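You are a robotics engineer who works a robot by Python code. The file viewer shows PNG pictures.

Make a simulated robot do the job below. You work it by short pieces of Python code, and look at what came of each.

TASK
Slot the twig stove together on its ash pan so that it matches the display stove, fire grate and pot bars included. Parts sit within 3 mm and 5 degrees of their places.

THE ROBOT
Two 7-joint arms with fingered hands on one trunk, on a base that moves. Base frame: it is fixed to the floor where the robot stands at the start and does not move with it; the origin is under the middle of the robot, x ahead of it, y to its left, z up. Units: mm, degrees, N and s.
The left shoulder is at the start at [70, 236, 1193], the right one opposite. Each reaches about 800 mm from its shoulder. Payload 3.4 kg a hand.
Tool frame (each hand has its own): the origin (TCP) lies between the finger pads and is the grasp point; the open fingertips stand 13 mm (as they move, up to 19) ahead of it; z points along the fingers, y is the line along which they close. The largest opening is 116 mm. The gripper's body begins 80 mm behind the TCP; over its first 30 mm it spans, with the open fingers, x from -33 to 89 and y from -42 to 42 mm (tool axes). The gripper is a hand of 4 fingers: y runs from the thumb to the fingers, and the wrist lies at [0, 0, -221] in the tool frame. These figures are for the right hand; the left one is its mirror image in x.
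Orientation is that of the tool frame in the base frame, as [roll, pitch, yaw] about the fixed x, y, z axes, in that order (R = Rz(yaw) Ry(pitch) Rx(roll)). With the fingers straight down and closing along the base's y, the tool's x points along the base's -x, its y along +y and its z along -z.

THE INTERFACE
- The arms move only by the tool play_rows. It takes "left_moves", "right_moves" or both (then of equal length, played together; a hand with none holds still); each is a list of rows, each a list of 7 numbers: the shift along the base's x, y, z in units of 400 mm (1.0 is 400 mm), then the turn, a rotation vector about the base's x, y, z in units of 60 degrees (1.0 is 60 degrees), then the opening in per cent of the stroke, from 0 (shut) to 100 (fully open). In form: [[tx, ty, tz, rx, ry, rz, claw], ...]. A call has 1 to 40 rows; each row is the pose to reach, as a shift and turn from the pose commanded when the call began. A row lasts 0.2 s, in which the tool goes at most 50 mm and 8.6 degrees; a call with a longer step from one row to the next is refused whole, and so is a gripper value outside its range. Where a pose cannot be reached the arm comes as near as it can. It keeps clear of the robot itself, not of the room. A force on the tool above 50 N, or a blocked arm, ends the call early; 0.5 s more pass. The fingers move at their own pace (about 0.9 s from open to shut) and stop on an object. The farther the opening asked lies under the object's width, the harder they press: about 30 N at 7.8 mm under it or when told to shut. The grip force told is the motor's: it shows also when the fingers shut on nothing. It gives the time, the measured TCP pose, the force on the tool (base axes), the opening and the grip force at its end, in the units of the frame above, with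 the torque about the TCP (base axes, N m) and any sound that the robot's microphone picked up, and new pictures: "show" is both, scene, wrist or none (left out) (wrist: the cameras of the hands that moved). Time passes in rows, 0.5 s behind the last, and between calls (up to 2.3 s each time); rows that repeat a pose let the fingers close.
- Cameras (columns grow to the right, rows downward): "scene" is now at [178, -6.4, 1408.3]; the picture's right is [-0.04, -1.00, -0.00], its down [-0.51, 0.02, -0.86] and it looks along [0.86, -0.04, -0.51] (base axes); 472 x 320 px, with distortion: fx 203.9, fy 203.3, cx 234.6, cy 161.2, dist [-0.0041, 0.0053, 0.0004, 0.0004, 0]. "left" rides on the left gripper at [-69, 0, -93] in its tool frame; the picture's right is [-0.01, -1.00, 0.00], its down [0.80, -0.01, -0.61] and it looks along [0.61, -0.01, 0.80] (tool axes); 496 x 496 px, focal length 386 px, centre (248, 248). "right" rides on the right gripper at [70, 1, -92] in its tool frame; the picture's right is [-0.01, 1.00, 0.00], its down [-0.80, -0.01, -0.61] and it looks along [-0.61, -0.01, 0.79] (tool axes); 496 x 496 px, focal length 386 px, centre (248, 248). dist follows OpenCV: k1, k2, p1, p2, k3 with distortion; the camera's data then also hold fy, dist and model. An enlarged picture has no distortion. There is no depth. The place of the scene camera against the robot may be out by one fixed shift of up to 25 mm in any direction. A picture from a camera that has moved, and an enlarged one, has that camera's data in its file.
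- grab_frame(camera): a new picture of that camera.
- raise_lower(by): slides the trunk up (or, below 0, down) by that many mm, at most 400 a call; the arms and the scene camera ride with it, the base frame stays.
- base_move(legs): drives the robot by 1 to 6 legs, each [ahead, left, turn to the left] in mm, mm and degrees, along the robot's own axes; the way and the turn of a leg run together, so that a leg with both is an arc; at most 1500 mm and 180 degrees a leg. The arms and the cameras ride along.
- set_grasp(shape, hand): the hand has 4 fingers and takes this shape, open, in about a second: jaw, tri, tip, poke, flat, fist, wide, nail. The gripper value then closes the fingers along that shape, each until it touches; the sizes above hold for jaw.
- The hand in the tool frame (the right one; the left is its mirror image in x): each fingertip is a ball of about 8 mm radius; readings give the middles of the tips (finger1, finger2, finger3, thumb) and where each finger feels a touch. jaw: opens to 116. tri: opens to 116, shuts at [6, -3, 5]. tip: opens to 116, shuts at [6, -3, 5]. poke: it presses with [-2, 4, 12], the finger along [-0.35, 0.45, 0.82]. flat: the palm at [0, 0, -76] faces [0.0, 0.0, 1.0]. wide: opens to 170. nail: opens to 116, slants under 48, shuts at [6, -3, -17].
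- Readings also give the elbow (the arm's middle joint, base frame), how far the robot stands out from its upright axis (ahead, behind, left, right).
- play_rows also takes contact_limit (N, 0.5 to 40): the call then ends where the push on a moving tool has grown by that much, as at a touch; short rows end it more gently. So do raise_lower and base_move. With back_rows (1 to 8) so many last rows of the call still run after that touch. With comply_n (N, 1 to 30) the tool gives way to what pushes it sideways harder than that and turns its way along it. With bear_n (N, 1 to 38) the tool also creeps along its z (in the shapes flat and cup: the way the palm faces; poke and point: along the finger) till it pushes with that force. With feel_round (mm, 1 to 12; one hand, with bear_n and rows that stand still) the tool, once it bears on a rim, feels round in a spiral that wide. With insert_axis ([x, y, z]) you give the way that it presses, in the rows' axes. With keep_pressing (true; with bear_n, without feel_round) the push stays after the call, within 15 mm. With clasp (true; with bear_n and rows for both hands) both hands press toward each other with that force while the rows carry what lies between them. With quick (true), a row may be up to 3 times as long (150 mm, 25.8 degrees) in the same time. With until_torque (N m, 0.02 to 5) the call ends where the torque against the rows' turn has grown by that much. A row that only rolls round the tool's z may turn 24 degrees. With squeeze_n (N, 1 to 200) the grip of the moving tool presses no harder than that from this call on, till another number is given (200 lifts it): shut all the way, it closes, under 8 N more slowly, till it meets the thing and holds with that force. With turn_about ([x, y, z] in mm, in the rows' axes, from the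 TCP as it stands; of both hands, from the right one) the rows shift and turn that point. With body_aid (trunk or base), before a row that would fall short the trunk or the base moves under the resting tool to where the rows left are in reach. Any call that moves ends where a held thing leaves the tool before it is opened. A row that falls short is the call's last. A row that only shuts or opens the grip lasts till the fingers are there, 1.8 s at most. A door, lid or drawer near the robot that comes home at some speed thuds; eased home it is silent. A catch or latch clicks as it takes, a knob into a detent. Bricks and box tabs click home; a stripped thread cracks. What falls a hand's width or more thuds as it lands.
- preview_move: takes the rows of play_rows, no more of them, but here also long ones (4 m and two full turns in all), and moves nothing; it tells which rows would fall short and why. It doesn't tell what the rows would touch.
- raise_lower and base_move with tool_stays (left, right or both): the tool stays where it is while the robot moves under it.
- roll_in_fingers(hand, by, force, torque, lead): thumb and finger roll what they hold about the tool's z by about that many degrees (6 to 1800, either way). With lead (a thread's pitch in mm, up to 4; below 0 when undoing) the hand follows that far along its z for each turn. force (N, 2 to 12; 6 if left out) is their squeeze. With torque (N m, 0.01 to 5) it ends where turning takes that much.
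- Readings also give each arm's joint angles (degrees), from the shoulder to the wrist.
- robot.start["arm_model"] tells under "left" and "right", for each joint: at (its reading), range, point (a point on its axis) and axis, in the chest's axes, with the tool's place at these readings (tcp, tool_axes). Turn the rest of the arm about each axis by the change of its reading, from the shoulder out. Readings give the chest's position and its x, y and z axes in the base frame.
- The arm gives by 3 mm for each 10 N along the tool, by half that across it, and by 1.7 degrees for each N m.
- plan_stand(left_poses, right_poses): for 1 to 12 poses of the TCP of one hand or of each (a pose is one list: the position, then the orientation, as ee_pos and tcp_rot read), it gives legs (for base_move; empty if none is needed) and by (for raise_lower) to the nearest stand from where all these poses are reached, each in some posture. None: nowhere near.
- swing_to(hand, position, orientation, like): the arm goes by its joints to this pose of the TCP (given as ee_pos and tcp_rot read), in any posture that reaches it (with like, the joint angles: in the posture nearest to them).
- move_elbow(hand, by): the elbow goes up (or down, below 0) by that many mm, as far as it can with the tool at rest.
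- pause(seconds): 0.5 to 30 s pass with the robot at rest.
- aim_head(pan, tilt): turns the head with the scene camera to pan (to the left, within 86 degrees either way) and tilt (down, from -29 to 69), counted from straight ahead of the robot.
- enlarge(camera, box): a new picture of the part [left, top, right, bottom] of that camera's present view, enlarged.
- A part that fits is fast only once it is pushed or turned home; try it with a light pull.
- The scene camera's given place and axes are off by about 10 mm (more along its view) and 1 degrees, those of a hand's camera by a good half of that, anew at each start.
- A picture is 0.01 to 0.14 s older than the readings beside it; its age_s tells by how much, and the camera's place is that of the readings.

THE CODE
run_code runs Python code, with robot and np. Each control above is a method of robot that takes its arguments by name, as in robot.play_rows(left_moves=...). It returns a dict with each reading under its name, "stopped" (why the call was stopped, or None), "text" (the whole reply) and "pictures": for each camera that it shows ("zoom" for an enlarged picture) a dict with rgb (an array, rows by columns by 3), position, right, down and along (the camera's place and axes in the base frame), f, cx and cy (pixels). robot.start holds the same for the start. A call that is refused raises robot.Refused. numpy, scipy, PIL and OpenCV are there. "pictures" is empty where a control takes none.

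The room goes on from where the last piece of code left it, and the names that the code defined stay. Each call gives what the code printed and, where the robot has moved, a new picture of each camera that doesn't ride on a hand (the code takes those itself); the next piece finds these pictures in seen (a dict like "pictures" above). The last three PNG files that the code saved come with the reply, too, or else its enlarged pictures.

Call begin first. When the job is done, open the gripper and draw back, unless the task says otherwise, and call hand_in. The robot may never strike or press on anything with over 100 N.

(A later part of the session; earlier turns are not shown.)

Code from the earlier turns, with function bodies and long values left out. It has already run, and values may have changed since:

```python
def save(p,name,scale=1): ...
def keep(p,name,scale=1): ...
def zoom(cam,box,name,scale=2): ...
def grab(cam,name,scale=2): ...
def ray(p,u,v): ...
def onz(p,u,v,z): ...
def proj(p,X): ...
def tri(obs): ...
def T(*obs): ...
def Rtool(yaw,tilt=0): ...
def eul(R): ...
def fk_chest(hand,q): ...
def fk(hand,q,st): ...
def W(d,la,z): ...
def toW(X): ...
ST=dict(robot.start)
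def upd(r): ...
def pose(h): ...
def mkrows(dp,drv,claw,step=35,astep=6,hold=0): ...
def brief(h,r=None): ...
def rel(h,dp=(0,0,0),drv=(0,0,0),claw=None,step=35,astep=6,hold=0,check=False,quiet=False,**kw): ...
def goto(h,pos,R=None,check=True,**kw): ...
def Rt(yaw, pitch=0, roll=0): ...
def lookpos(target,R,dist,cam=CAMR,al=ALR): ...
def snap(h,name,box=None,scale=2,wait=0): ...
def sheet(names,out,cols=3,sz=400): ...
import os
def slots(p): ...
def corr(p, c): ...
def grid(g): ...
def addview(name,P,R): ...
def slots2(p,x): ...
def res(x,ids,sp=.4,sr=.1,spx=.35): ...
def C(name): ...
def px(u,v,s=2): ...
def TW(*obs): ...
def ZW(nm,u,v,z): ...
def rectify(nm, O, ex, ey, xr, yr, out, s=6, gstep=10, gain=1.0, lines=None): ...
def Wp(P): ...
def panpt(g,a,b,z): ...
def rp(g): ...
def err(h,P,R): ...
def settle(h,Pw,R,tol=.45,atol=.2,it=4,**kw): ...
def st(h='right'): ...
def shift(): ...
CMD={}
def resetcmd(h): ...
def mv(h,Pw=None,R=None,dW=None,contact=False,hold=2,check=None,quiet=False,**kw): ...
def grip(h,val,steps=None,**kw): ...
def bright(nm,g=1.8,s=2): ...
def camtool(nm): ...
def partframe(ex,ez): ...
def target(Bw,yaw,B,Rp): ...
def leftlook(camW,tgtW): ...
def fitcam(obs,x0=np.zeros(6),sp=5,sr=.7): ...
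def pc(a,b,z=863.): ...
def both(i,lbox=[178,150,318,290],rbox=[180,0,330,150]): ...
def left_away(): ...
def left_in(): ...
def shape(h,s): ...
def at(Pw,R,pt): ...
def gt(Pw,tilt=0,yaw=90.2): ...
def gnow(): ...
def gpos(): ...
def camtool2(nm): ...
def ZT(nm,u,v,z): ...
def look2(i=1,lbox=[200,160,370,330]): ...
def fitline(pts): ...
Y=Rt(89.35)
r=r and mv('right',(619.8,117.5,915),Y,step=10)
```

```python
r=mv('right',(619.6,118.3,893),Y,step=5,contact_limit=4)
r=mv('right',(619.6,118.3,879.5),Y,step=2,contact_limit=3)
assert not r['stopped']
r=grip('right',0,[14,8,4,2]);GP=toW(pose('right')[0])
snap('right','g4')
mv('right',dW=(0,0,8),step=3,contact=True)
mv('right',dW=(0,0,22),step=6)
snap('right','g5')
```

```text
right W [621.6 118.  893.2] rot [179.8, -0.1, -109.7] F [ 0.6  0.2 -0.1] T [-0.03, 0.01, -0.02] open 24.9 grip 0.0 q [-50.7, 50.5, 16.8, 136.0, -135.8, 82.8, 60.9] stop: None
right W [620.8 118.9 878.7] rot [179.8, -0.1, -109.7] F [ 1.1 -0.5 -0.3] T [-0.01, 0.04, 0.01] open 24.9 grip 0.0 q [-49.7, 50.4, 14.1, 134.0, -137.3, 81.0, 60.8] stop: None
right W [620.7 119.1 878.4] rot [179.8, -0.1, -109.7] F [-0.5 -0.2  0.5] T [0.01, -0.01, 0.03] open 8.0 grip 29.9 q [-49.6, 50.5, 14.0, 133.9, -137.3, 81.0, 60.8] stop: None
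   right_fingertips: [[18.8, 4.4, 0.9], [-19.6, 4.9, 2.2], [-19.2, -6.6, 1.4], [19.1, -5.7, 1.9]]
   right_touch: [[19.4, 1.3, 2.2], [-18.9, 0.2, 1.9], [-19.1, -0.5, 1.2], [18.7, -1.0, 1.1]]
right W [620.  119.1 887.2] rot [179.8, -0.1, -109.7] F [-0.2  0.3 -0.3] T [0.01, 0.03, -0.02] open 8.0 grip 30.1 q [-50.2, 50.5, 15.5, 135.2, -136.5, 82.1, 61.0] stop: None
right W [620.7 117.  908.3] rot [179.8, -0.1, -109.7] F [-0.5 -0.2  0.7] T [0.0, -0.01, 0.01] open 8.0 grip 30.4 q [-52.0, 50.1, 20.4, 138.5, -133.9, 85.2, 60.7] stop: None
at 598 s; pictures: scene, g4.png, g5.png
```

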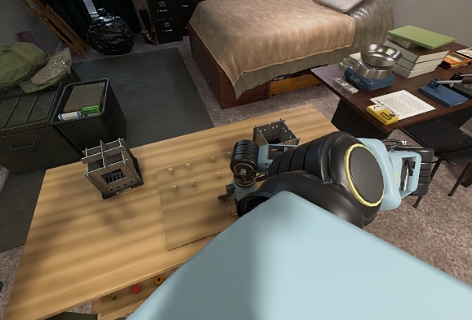

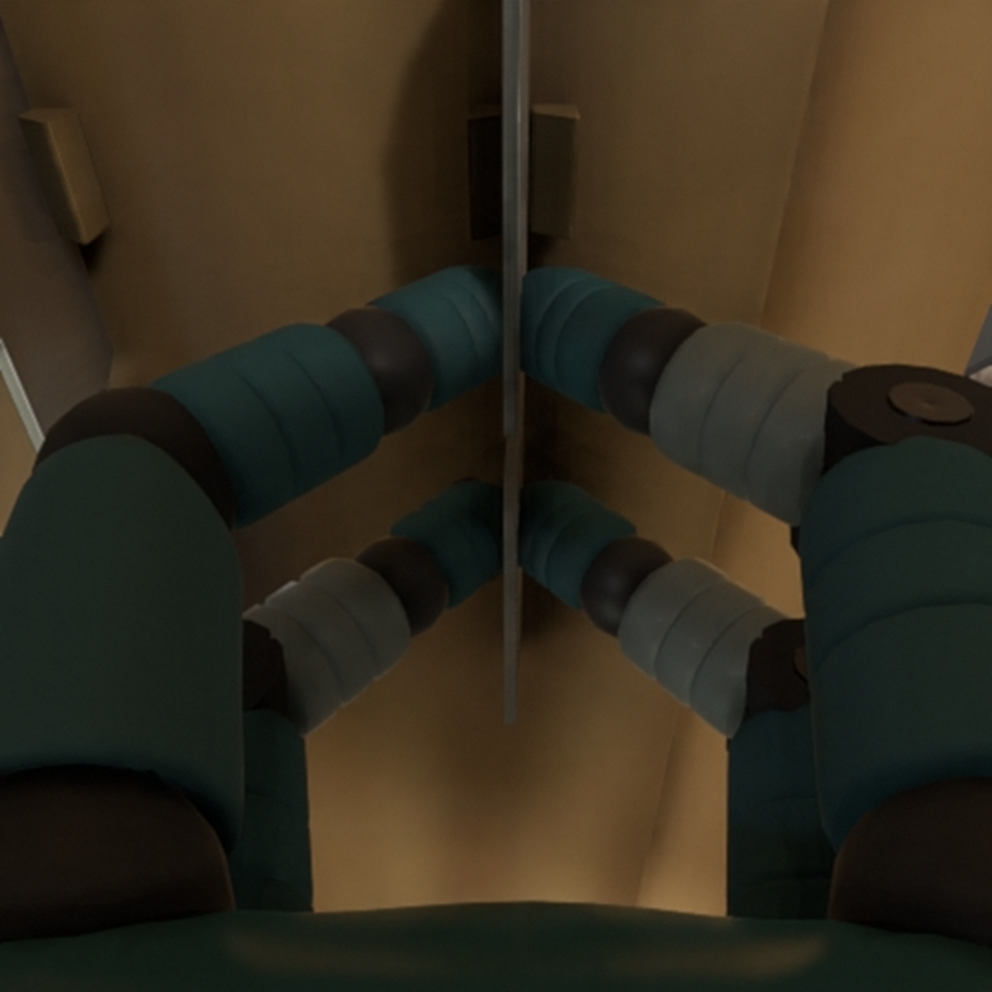

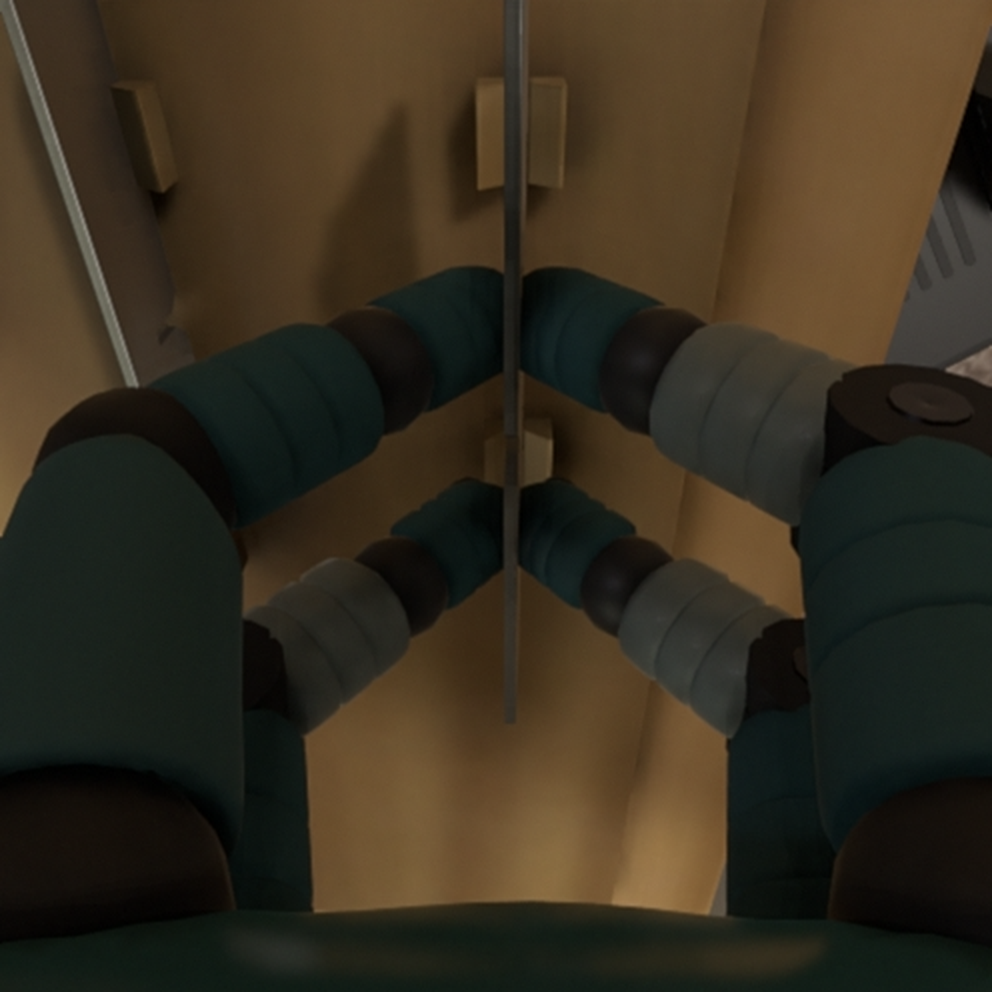

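```python
r=mv('right',(650,115,950),Y,step=12,quiet=True)
r=r and mv('right',(730,100,1030),Y,step=15,quiet=True)
r=r and mv('right',(808.5,-88.5,1030),Rt(90.2),step=15)
r=r and mv('right',(808.5,-88.5,1010),Rt(90.2),step=6)
left_in()
snap('right','i1')
snap('right','i4',[156,180,356,380]);bright('i4')
snap('left','v2',[170,250,320,400]);bright('v2',1.4)
```

```text
right W [ 808.   -89.9 1028.4] rot [-179.8, 0.0, -108.9] F [ 0.2  0.4 -0.4] T [0.01, 0.03, 0.01] open 8.0 grip 30.0 q [-40.6, 58.7, 56.5, 94.5, -112.8, 101.8, 12.5] stop: None
right W [ 810.5  -87.5 1010.4] rot [-179.7, 0.0, -109.0] F [-0.8 -0.3 -0.7] T [-0.01, 0.01, 0.05] open 8.0 grip 30.5 q [-40.4, 58.3, 53.5, 93.7, -113.3, 98.9, 12.7] stop: None
left W [ 660.   223.9 1052.6] rot [179.9, -29.6, -85.4] F [ 0.2  0.3 -0.7] T [0.0, -0.03, 0.0] open 115.9 grip 0.0 q [94.1, -17.2, -103.7, 75.0, -75.5, 47.5, 76.7] stop: None
at 611 s; pictures: scene, i1.png, i4.png, v2.png
```

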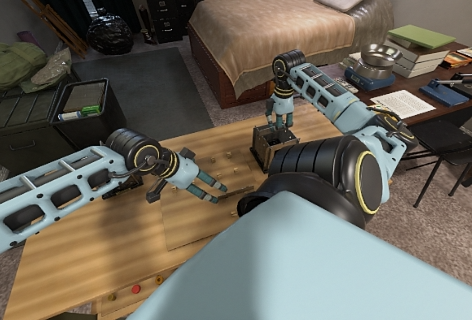

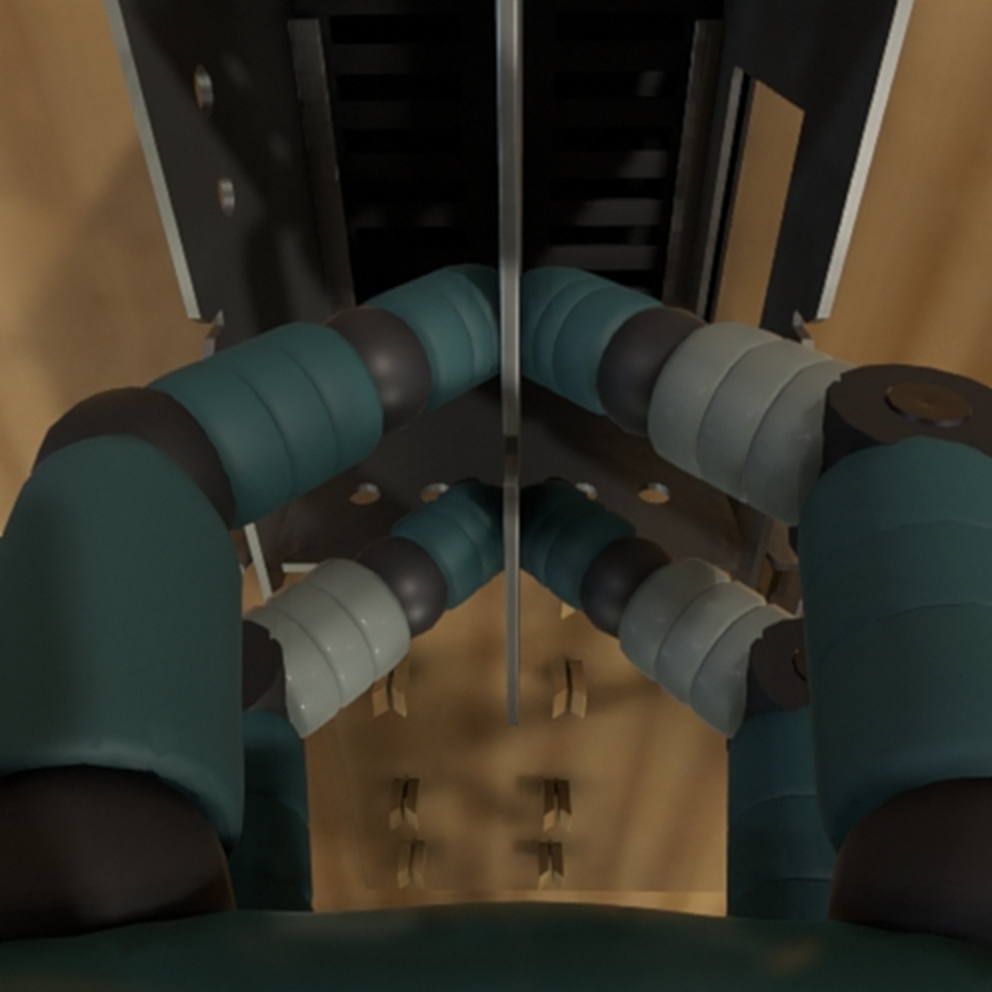

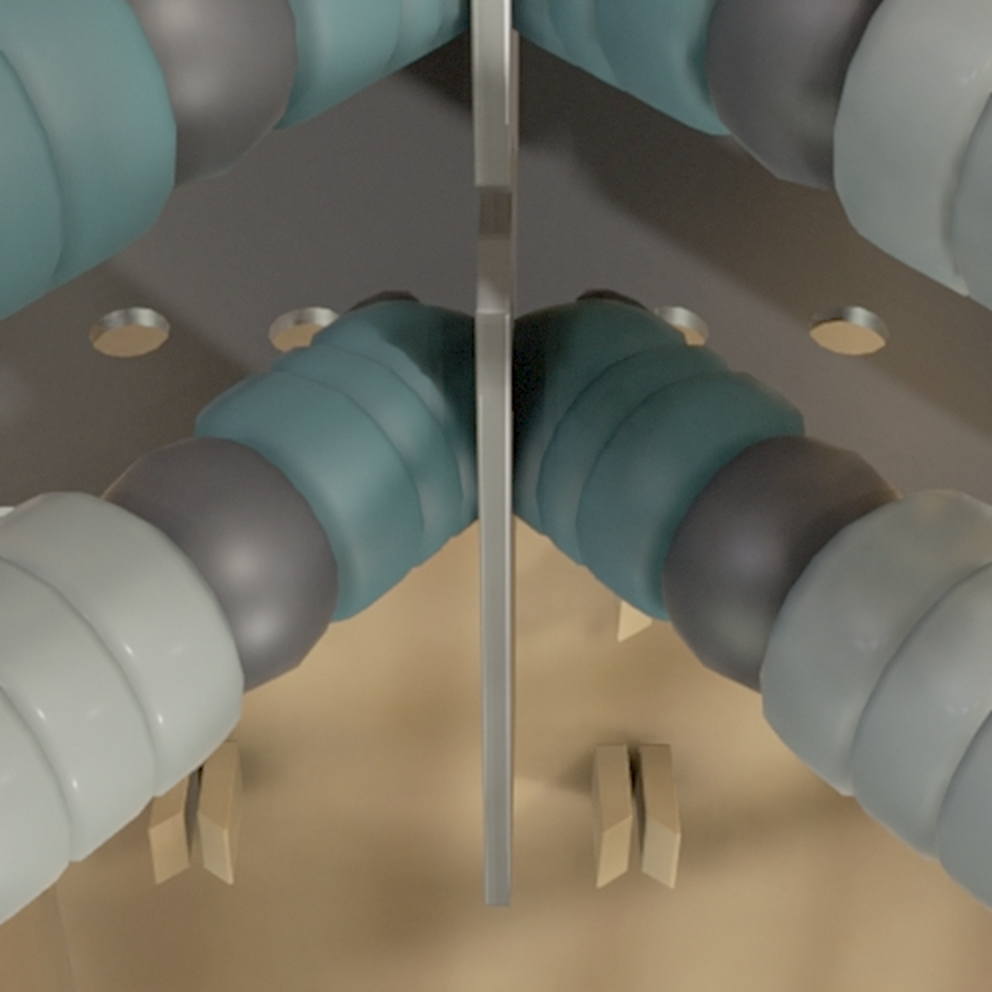

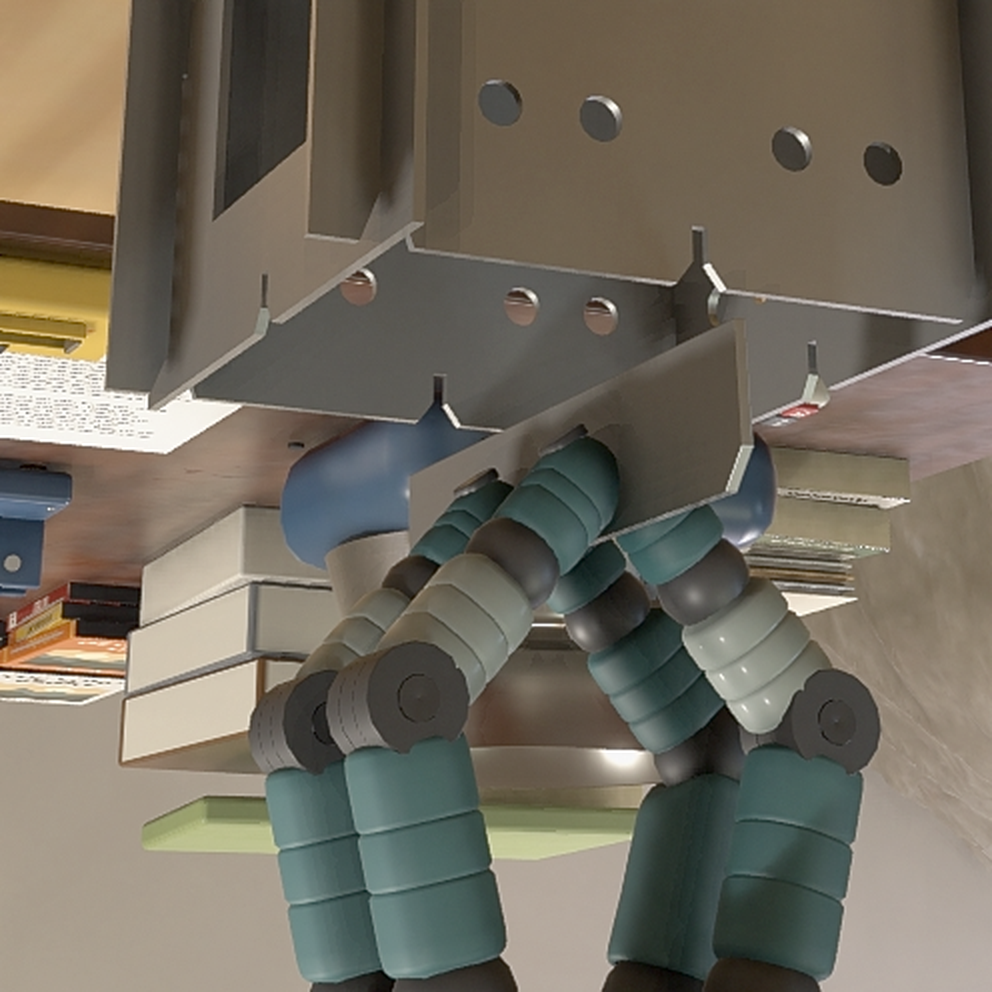

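```python
zt=-7.1;tz=pose('right')[0][2];zs=tz-983.3
k1,b1=fitline([ZT(*a,zt) for a in (('i1',510,2),('i4',493,186),('i4',493,312),('i4',497,905))])
print('bar notch x',(ZT('i4',493,186,zt)[0]+ZT('i4',493,312,zt)[0])/2,ZT('i4',497,905,zt)[0]+61.5)
kb,bb=fitline([ZT('i1',u,v,zs) for u,v in ((111,2),(194,317),(270,595))])
kf,bf=fitline([ZT('i1',u,v,zs) for u,v in ((907,2),(822,318))])
print('mid',(kb+kf)/2,(bb+bf)/2,'notch near edge x',ZT('i1',194,318,zs),ZT('i1',822,319,zs),'left wall',ZT('i1',300,568,zs))
brief('right')
```

```text
[[55.89, -1.66, -7.1], [4.13, -1.24, -7.1], [-4.79, -1.19, -7.1], [-62.07, -0.54, -7.1]] slope -0.0095 y0 -1.17
bar notch x -0.33000000000000007 -0.5700000000000003
[[53.54, -56.73, 26.9], [6.98, -56.47, 26.9], [-60.48, -55.47, 26.9]] slope -0.0113 y0 -56.22
[[53.0, 53.3, 26.9], [6.54, 53.14, 26.9]] slope 0.0034 y0 53.12
mid -0.003938315355664305 -1.5528524970206554 notch near edge x [  6.8 -56.5  26.9] [ 6.4 53.2 26.9] left wall [-52.2 -47.3  26.9]
right W [ 808.4  -86.3 1010.2] rot [179.7, 0.1, -109.0] F [-0.4 -0.7  0.2] T [0.03, 0.02, -0.01] open 8.0 grip 30.2 q [-40.4, 58.4, 53.4, 93.9, -113.1, 99.4, 13.0] stop: None
at 611 s; pictures: none, as the robot has not moved
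```

```python
R=Rt(89.8)
r=mv('right',(808.6,-89.2,1005),R,step=2)
r=mv('right',(808.6,-89.2,996),R,step=1.5,contact_limit=3,contact=True)
if not r['stopped']: r=mv('right',(808.6,-89.2,987),R,step=1,contact_limit=4,contact=True)
snap('right','i1')
snap('left','v2',[170,250,320,400]);bright('v2',1.4)
```

```text
right W [ 807.8  -89.7 1007. ] rot [179.8, 0.1, -108.9] F [ 0.4 -0.5 -0.7] T [0.06, 0.01, 0.01] open 7.5 grip 30.3 q [-40.6, 57.9, 53.3, 93.8, -113.4, 98.8, 12.5] stop: None
right W [809.1 -87.9 994.9] rot [179.8, 0.2, -109.1] F [ 1.7  0.4 -0.7] T [0.02, 0.01, -0.07] open 7.2 grip 30.1 q [-40.3, 57.8, 51.6, 93.2, -113.6, 97.1, 12.6] stop: None
right W [807.7 -87.  992.7] rot [179.8, -0.1, -109.1] F [ 2.  -0.8  0.2] T [-0.04, -0.04, -0.03] open 7.2 grip 30.5 q [-40.4, 57.6, 51.0, 93.3, -114.0, 96.6, 12.9] stop: stopped in row 7 (right hand): the force on the tool changed by as much as was asked; the commanded pose now lies on the row's line, as far along as the tool got
at 616 s; pictures: scene, i1.png, v2.png
```

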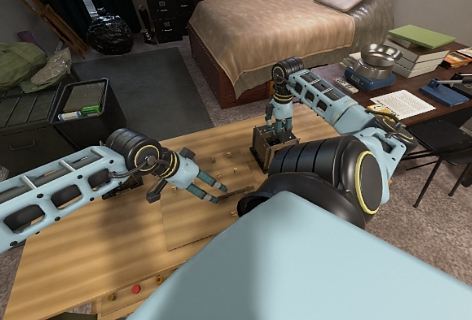

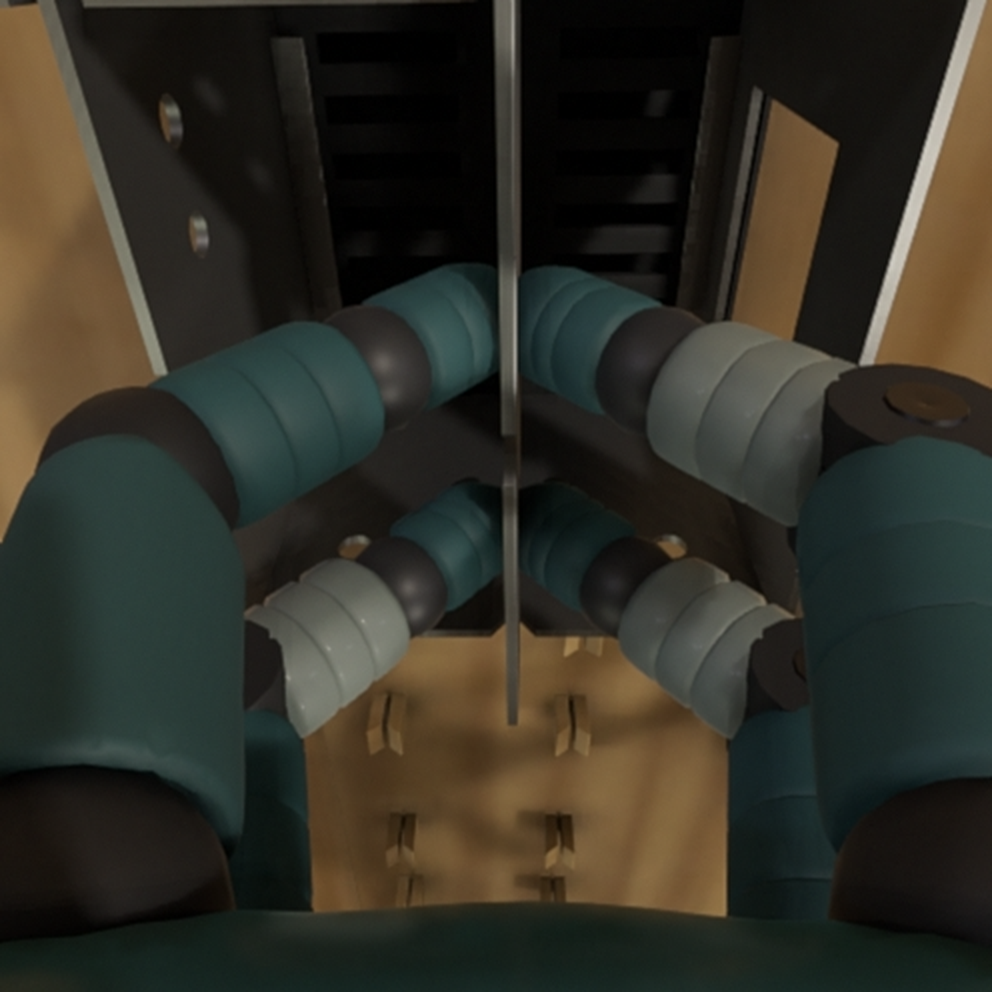

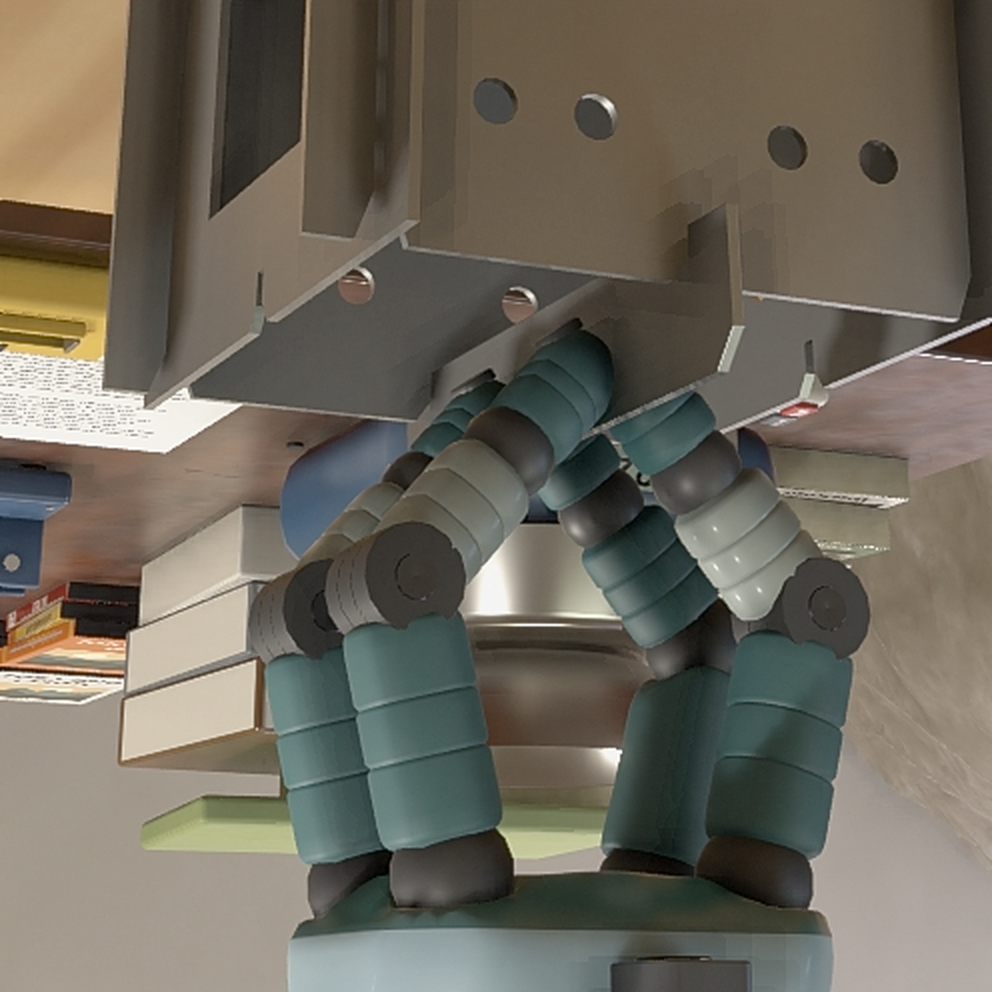

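```python
zs=pose('right')[0][2]-983.3
print('left wall outer',ZT('i1',450,636,zs),'right wall inner',ZT('i1',300,5,zs),'bar notch',ZT('i1',510,434,zt),ZT('i1',511,485,zt),'bar end',ZT('i1',513,724,zt))
print('back holes',ZT('i1',171,121,zs+26),ZT('i1',199,235,zs+26))
```

```text
left wall outer [-55.  -13.3   9.4] right wall inner [ 54.4 -26.6   9.4] bar notch [ 4.3 -1.4 -7.1] [-4.6 -1.2 -7.1] bar end [-61.7  -0.5  -7.1]
back holes [ 36.8 -55.7  35.4] [ 18.5 -55.5  35.4]
at 616 s; pictures: none, as the robot has not moved
```

```python
grip('right',22,[3,6,10,14,18]);resetcmd('right')
mv('right',dW=(0,0,50),step=8)
left_away()
Y=Rt(89.35)
mv('right',(730,100,1040),Y,quiet=True)
r=mv('right',(689.5,116.5,915),Y,step=15)
snap('right','g2',wait=.5)
rectify('g2',(689.5,116.5,885.5),(0,-1,0),(1,0,0),(-80,80),(-20,20),'a.png',gain=1.8)
```

```text
right W [807.2 -87.1 992.5] rot [179.8, 0.0, -109.0] F [-0.6  0.3  0.1] T [-0.01, -0.03, 0.02] open 24.8 grip 0.0 q [-40.5, 57.6, 51.1, 93.3, -113.9, 96.6, 12.7] stop: None
   right_fingertips: [[18.9, 19.6, 5.1], [-19.4, 20.6, 4.7], [-19.1, -20.7, 5.8], [19.8, -21.8, 4.7]]
right W [ 806.7  -86.6 1043.2] rot [179.8, 0.0, -109.0] F [-0.9 -0.3  0.3] T [-0.0, 0.01, 0.02] open 24.8 grip 0.1 q [-40.4, 59.3, 58.0, 95.7, -112.2, 104.5, 13.6] stop: None
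left W [ 537.4  558.8 1202.1] rot [179.9, -29.7, -85.3] F [ 0.2 -1.5  0.3] T [-0.0, 0.01, 0.02] open 115.9 grip 0.1 q [105.2, 49.2, -91.1, 109.0, -57.7, 74.0, 47.9] stop: None
right W [687.8 116.  914.9] rot [179.8, -0.1, -110.0] F [-0.4  0.4 -0.1] T [0.02, -0.0, 0.01] open 25.4 grip 0.1 q [-44.8, 63.2, 20.1, 126.9, -122.0, 80.5, 60.1] stop: None
at 629 s; pictures: scene, g2.png, a.png
```

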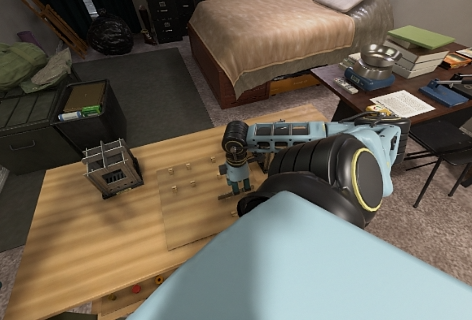

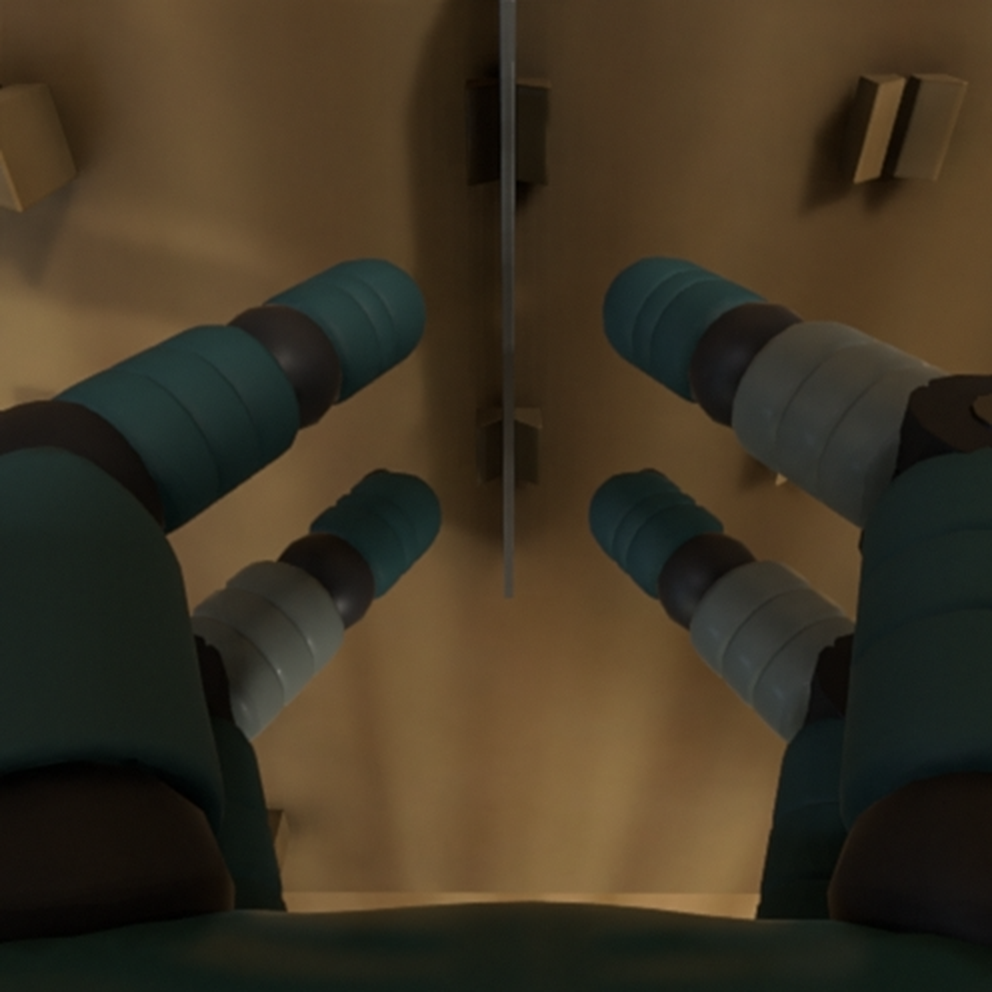

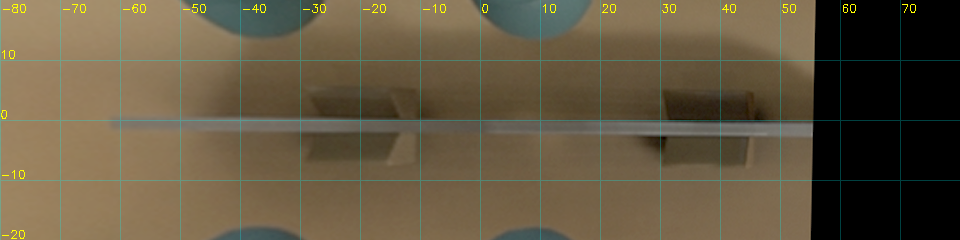

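```python
r=mv('right',(689,116.7,893),Y,step=5,contact_limit=4)
r=mv('right',(689,116.7,879.5),Y,step=2,contact_limit=3)
assert not r['stopped']
r=grip('right',0,[14,8,4,2]);GP=toW(pose('right')[0])
snap('right','g4');os.remove('g4.png')
mv('right',dW=(0,0,8),step=3,contact=True)
mv('right',dW=(0,0,40),step=8)
r=mv('right',(730,100,1045),Y,step=15,quiet=True)
r=r and mv('right',(808.5,-88.5,1045),Rt(180.2),step=15,astep=4)
r=r and mv('right',(808.5,-88.5,1026),Rt(180.2),step=6)
left_in()
snap('right','i1')
snap('right','i4',[156,180,356,380]);bright('i4')
snap('left','v2',[170,260,320,410]);bright('v2',1.4)
```

```text
right W [689.1 116.3 892.5] rot [179.8, 0.0, -110.0] F [ 0.4 -0.5  0.3] T [-0.02, 0.02, 0.04] open 25.4 grip 0.0 q [-41.9, 64.1, 14.0, 123.8, -123.7, 77.0, 60.5] stop: None
right W [687.7 118.8 880.1] rot [-179.6, -0.1, -109.4] F [ 0.3  0.3 -0.7] T [0.02, 0.02, 0.0] open 25.4 grip 0.0 q [-39.5, 64.3, 9.4, 122.4, -125.7, 75.1, 61.0] stop: None
right W [687.7 118.7 879.7] rot [-179.6, -0.1, -109.5] F [0.4 0.1 1.2] T [0.02, -0.03, -0.06] open 11.6 grip 29.9 q [-39.5, 64.2, 9.4, 122.4, -125.7, 75.0, 61.1] stop: None
   right_fingertips: [[18.4, 4.7, 0.4], [-18.7, 5.5, 1.5], [-19.1, -7.2, 1.8], [19.1, -6.9, 0.8]]
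   right_touch: [[19.0, 0.7, 1.1], [-19.0, 0.1, 0.2], [-19.1, -1.8, 1.4], [20.1, -1.5, 0.7]]
right W [688.5 117.4 887.3] rot [-179.6, -0.1, -109.4] F [ 0.2  0.5 -0.2] T [0.02, -0.0, -0.02] open 11.6 grip 29.7 q [-41.0, 64.2, 11.8, 123.5, -125.0, 76.0, 60.9] stop: None
right W [689.9 118.7 927.9] rot [-179.6, -0.1, -109.4] F [-0.3  0.1 -0.1] T [-0.01, -0.0, 0.02] open 11.3 grip 29.7 q [-44.9, 63.1, 22.1, 128.5, -121.3, 82.5, 60.2] stop: None
right W [ 807.1  -89.6 1044. ] rot [179.9, 0.1, -18.9] F [-0.2 -0.5 -0.2] T [-0.01, 0.01, -0.02] open 10.7 grip 30.1 q [-50.0, 62.2, 62.0, 94.6, -106.9, 99.5, -75.8] stop: None
right W [ 808.8  -88.8 1025.5] rot [-179.6, 0.0, -18.9] F [ 0.2 -0.3 -0.8] T [0.0, -0.03, -0.01] open 10.7 grip 29.6 q [-49.9, 61.8, 59.2, 93.9, -107.1, 96.6, -75.9] stop: None
left W [ 664.1  223.7 1051.9] rot [179.9, -29.6, -85.3] F [-0.2 -0.5  0.7] T [-0.03, -0.0, 0.0] open 115.9 grip 0.0 q [93.0, -17.4, -103.4, 73.9, -76.1, 48.0, 76.0] stop: None
at 651 s; pictures: scene, i1.png, i4.png, v2.png
```

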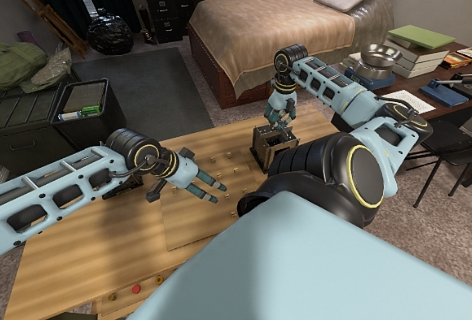

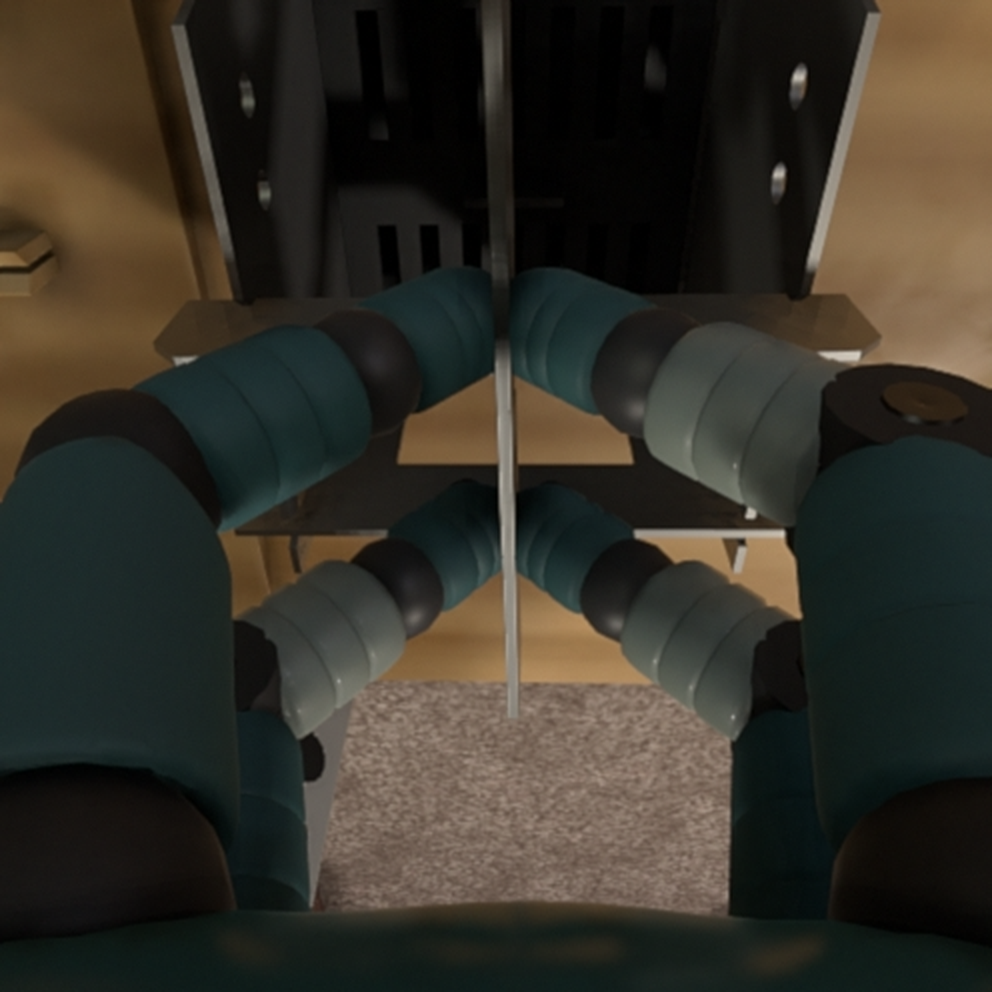

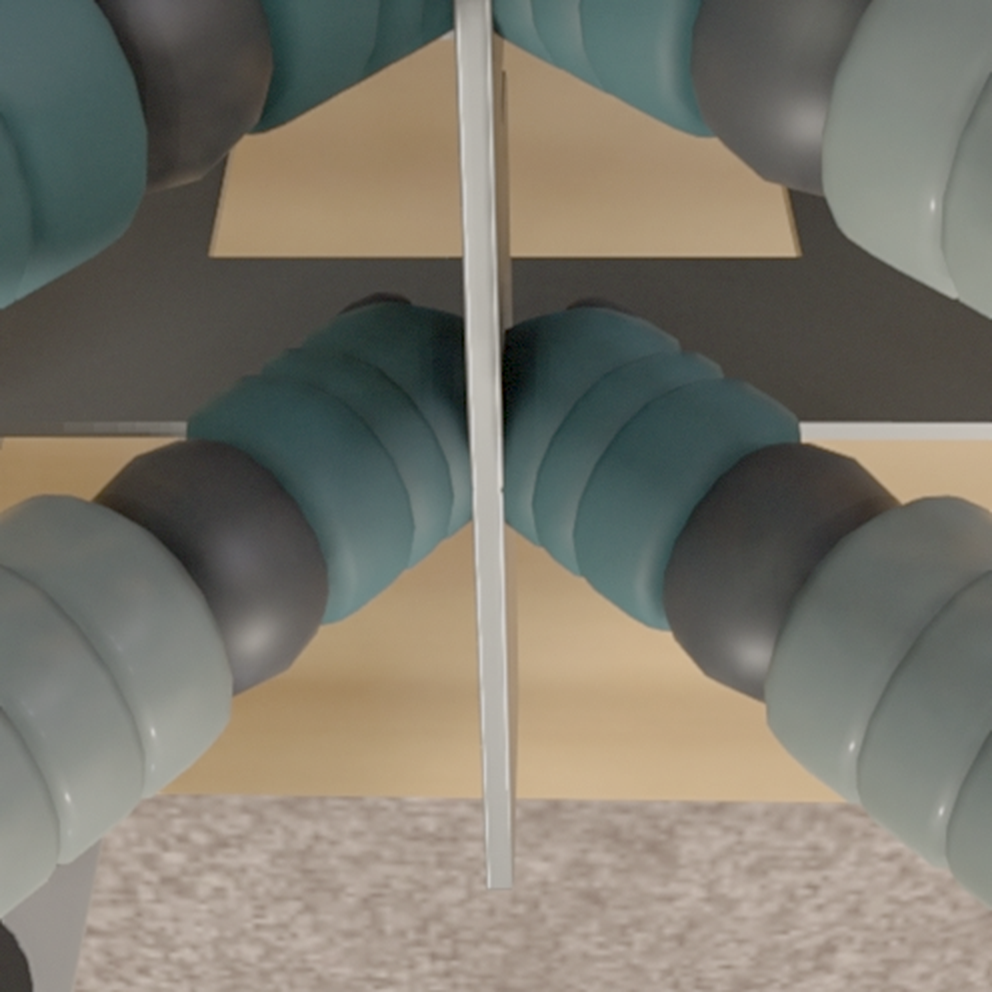

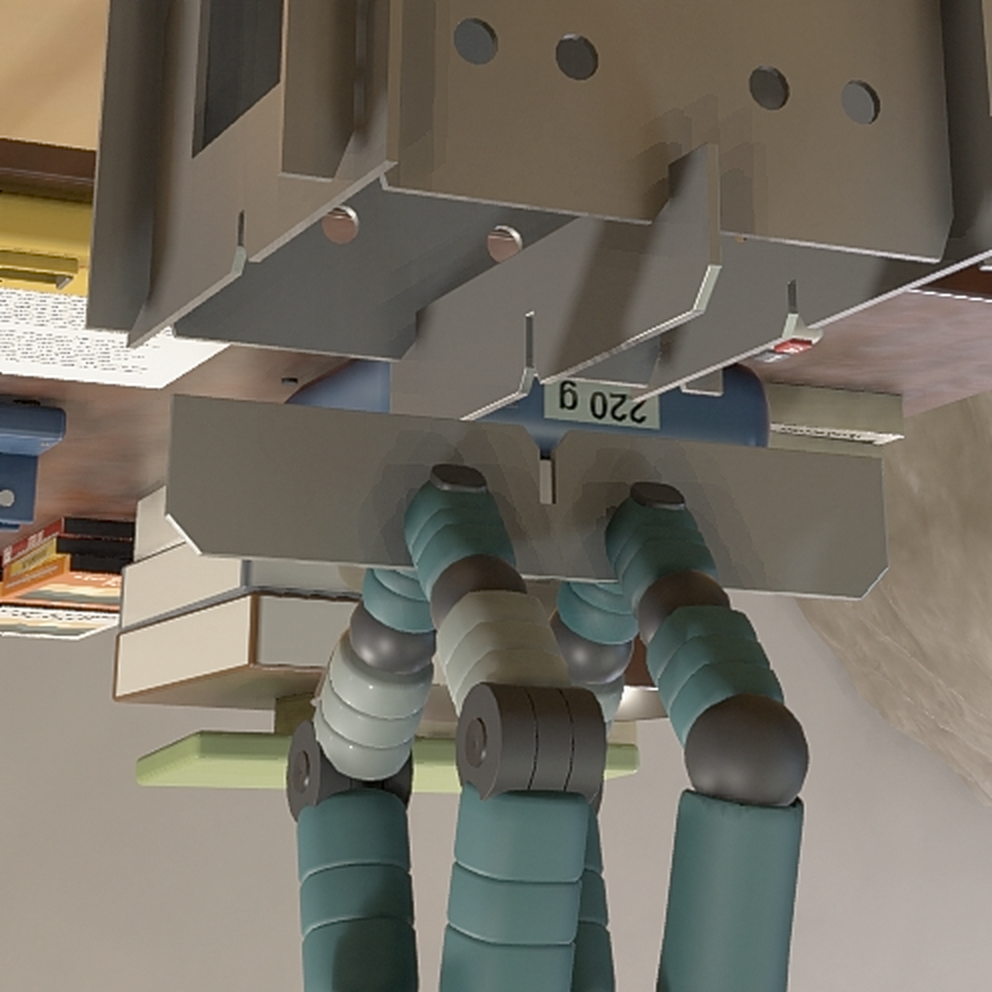

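```python
zt=-5.8;tz=pose('right')[0][2];zs=tz-983.3
k1,b1=fitline([ZT(*a,zt) for a in (('i1',491,2),('i4',473,5),('i4',485,400),('i4',499,887))])
print('bar x0',ZT('i4',499,887,zt)[0]+61.5,'bottom +y',ZT('i4',511,280,zt+26),ZT('i4',518,680,zt+26),ZT('i1',509,2,zt+26))
kb,bb=fitline([ZT('i1',u,v,zs) for u,v in ((179,25),(239,295))])
kf,bf=fitline([ZT('i1',u,v,zs) for u,v in ((873,13),(803,292))])
print('mid',(kb+kf)/2,(bb+bf)/2,'slot edge x (=50.4)',ZT('i1',179,25,zs),ZT('i1',873,13,zs),'front wall (=-54.8)',ZT('i4',900,431,zs),ZT('i4',120,429,zs))
print('bar1 top ends',ZT('i1',174,360,zs-16),ZT('i1',861,355,zs-16))
brief('right');print(toW(CMD['right'][0]))
```

```text
[[55.8, -3.59, -5.8], [14.9, -2.38, -5.8], [-12.6, -1.64, -5.8], [-61.56, -0.38, -5.8]] slope -0.0273 y0 -2.02
bar x0 -0.060000000000002274 bottom +y [-21.8   0.5  20.2] [-66.2   1.6  20.2] [53.8 -1.6 20.2]
[[49.27, -53.54, 42.3], [4.65, -53.28, 42.3]] slope -0.0058 y0 -53.25
[[50.36, 55.25, 42.3], [4.98, 54.96, 42.3]] slope 0.0064 y0 54.93
mid 0.0002817484861636563 0.8376354402753492 slot edge x (=50.4) [ 49.3 -53.5  42.3] [50.4 55.2 42.3] front wall (=-54.8) [-55.3  38.6  42.3] [-55.  -36.5  42.3]
bar1 top ends [ -1.  -61.9  26.3] [-0.3 61.6 26.3]
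right W [ 808.7  -88.7 1025.6] rot [-179.6, 0.0, -18.9] F [-0.5  0.6 -0.5] T [-0.01, -0.0, -0.01] open 10.7 grip 29.9 q [-49.9, 61.6, 59.3, 94.4, -107.2, 96.6, -75.6] stop: None
[ 808.6  -88.6 1025.8]
at 651 s; pictures: none, as the robot has not moved
```

```python
HB=np.array([0,-1.1,20.2]);HR=partframe((1,-.027,0),(0,.03,1))
P,R=target((808.3,-89.2,1002),180.1,HB,HR);print(P)
r=mv('right',P,R,step=2,astep=.6)
snap('left','v2',[170,260,320,410]);bright('v2',1.4)
P0=P*[1,1,0]
for z,stp in ((1010,2),(1000,1.5),(989,1)):
    r=mv('right',P0+[0,0,z],R,step=stp,contact_limit=4,contact=True)
    if r['stopped']: break
snap('left','v3',[170,250,320,400]);bright('v3',1.4)
snap('right','i1')
```

```text
[ 808.3  -90.9 1022.2]
right W [ 807.4  -90.6 1022.1] rot [-178.3, -0.2, -20.3] F [-0.1 -0.  -1.6] T [0.01, -0.01, -0.04] open 10.7 grip 29.6 q [-49.6, 60.8, 59.2, 93.4, -106.7, 95.9, -75.7] stop: None
right W [ 807.9  -92.2 1009.1] rot [-178.3, -0.3, -20.3] F [ 0.1 -0.4 -1.1] T [0.01, 0.0, -0.04] open 10.7 grip 30.0 q [-49.5, 60.6, 57.3, 93.0, -106.9, 93.9, -75.7] stop: None
right W [ 808.6  -88.9 1000.1] rot [-178.3, -0.2, -20.3] F [-0.2  0.3 -0.1] T [-0.0, 0.03, 0.0] open 10.7 grip 29.9 q [-46.9, 59.9, 54.6, 92.3, -108.4, 93.5, -76.1] stop: None
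right W [808.  -91.6 993.1] rot [-178.3, -0.1, -20.3] F [-1.1  1.1 -0.1] T [0.01, -0.02, -0.03] open 10.7 grip 29.8 q [-46.7, 59.9, 53.4, 91.6, -108.4, 92.5, -76.3] stop: stopped in row 10 (right hand): the force on the tool changed by as much as was asked; the commanded pose now lies on the row's line, as far along as the tool got
at 659 s; pictures: scene, v2.png, v3.png, i1.png
```

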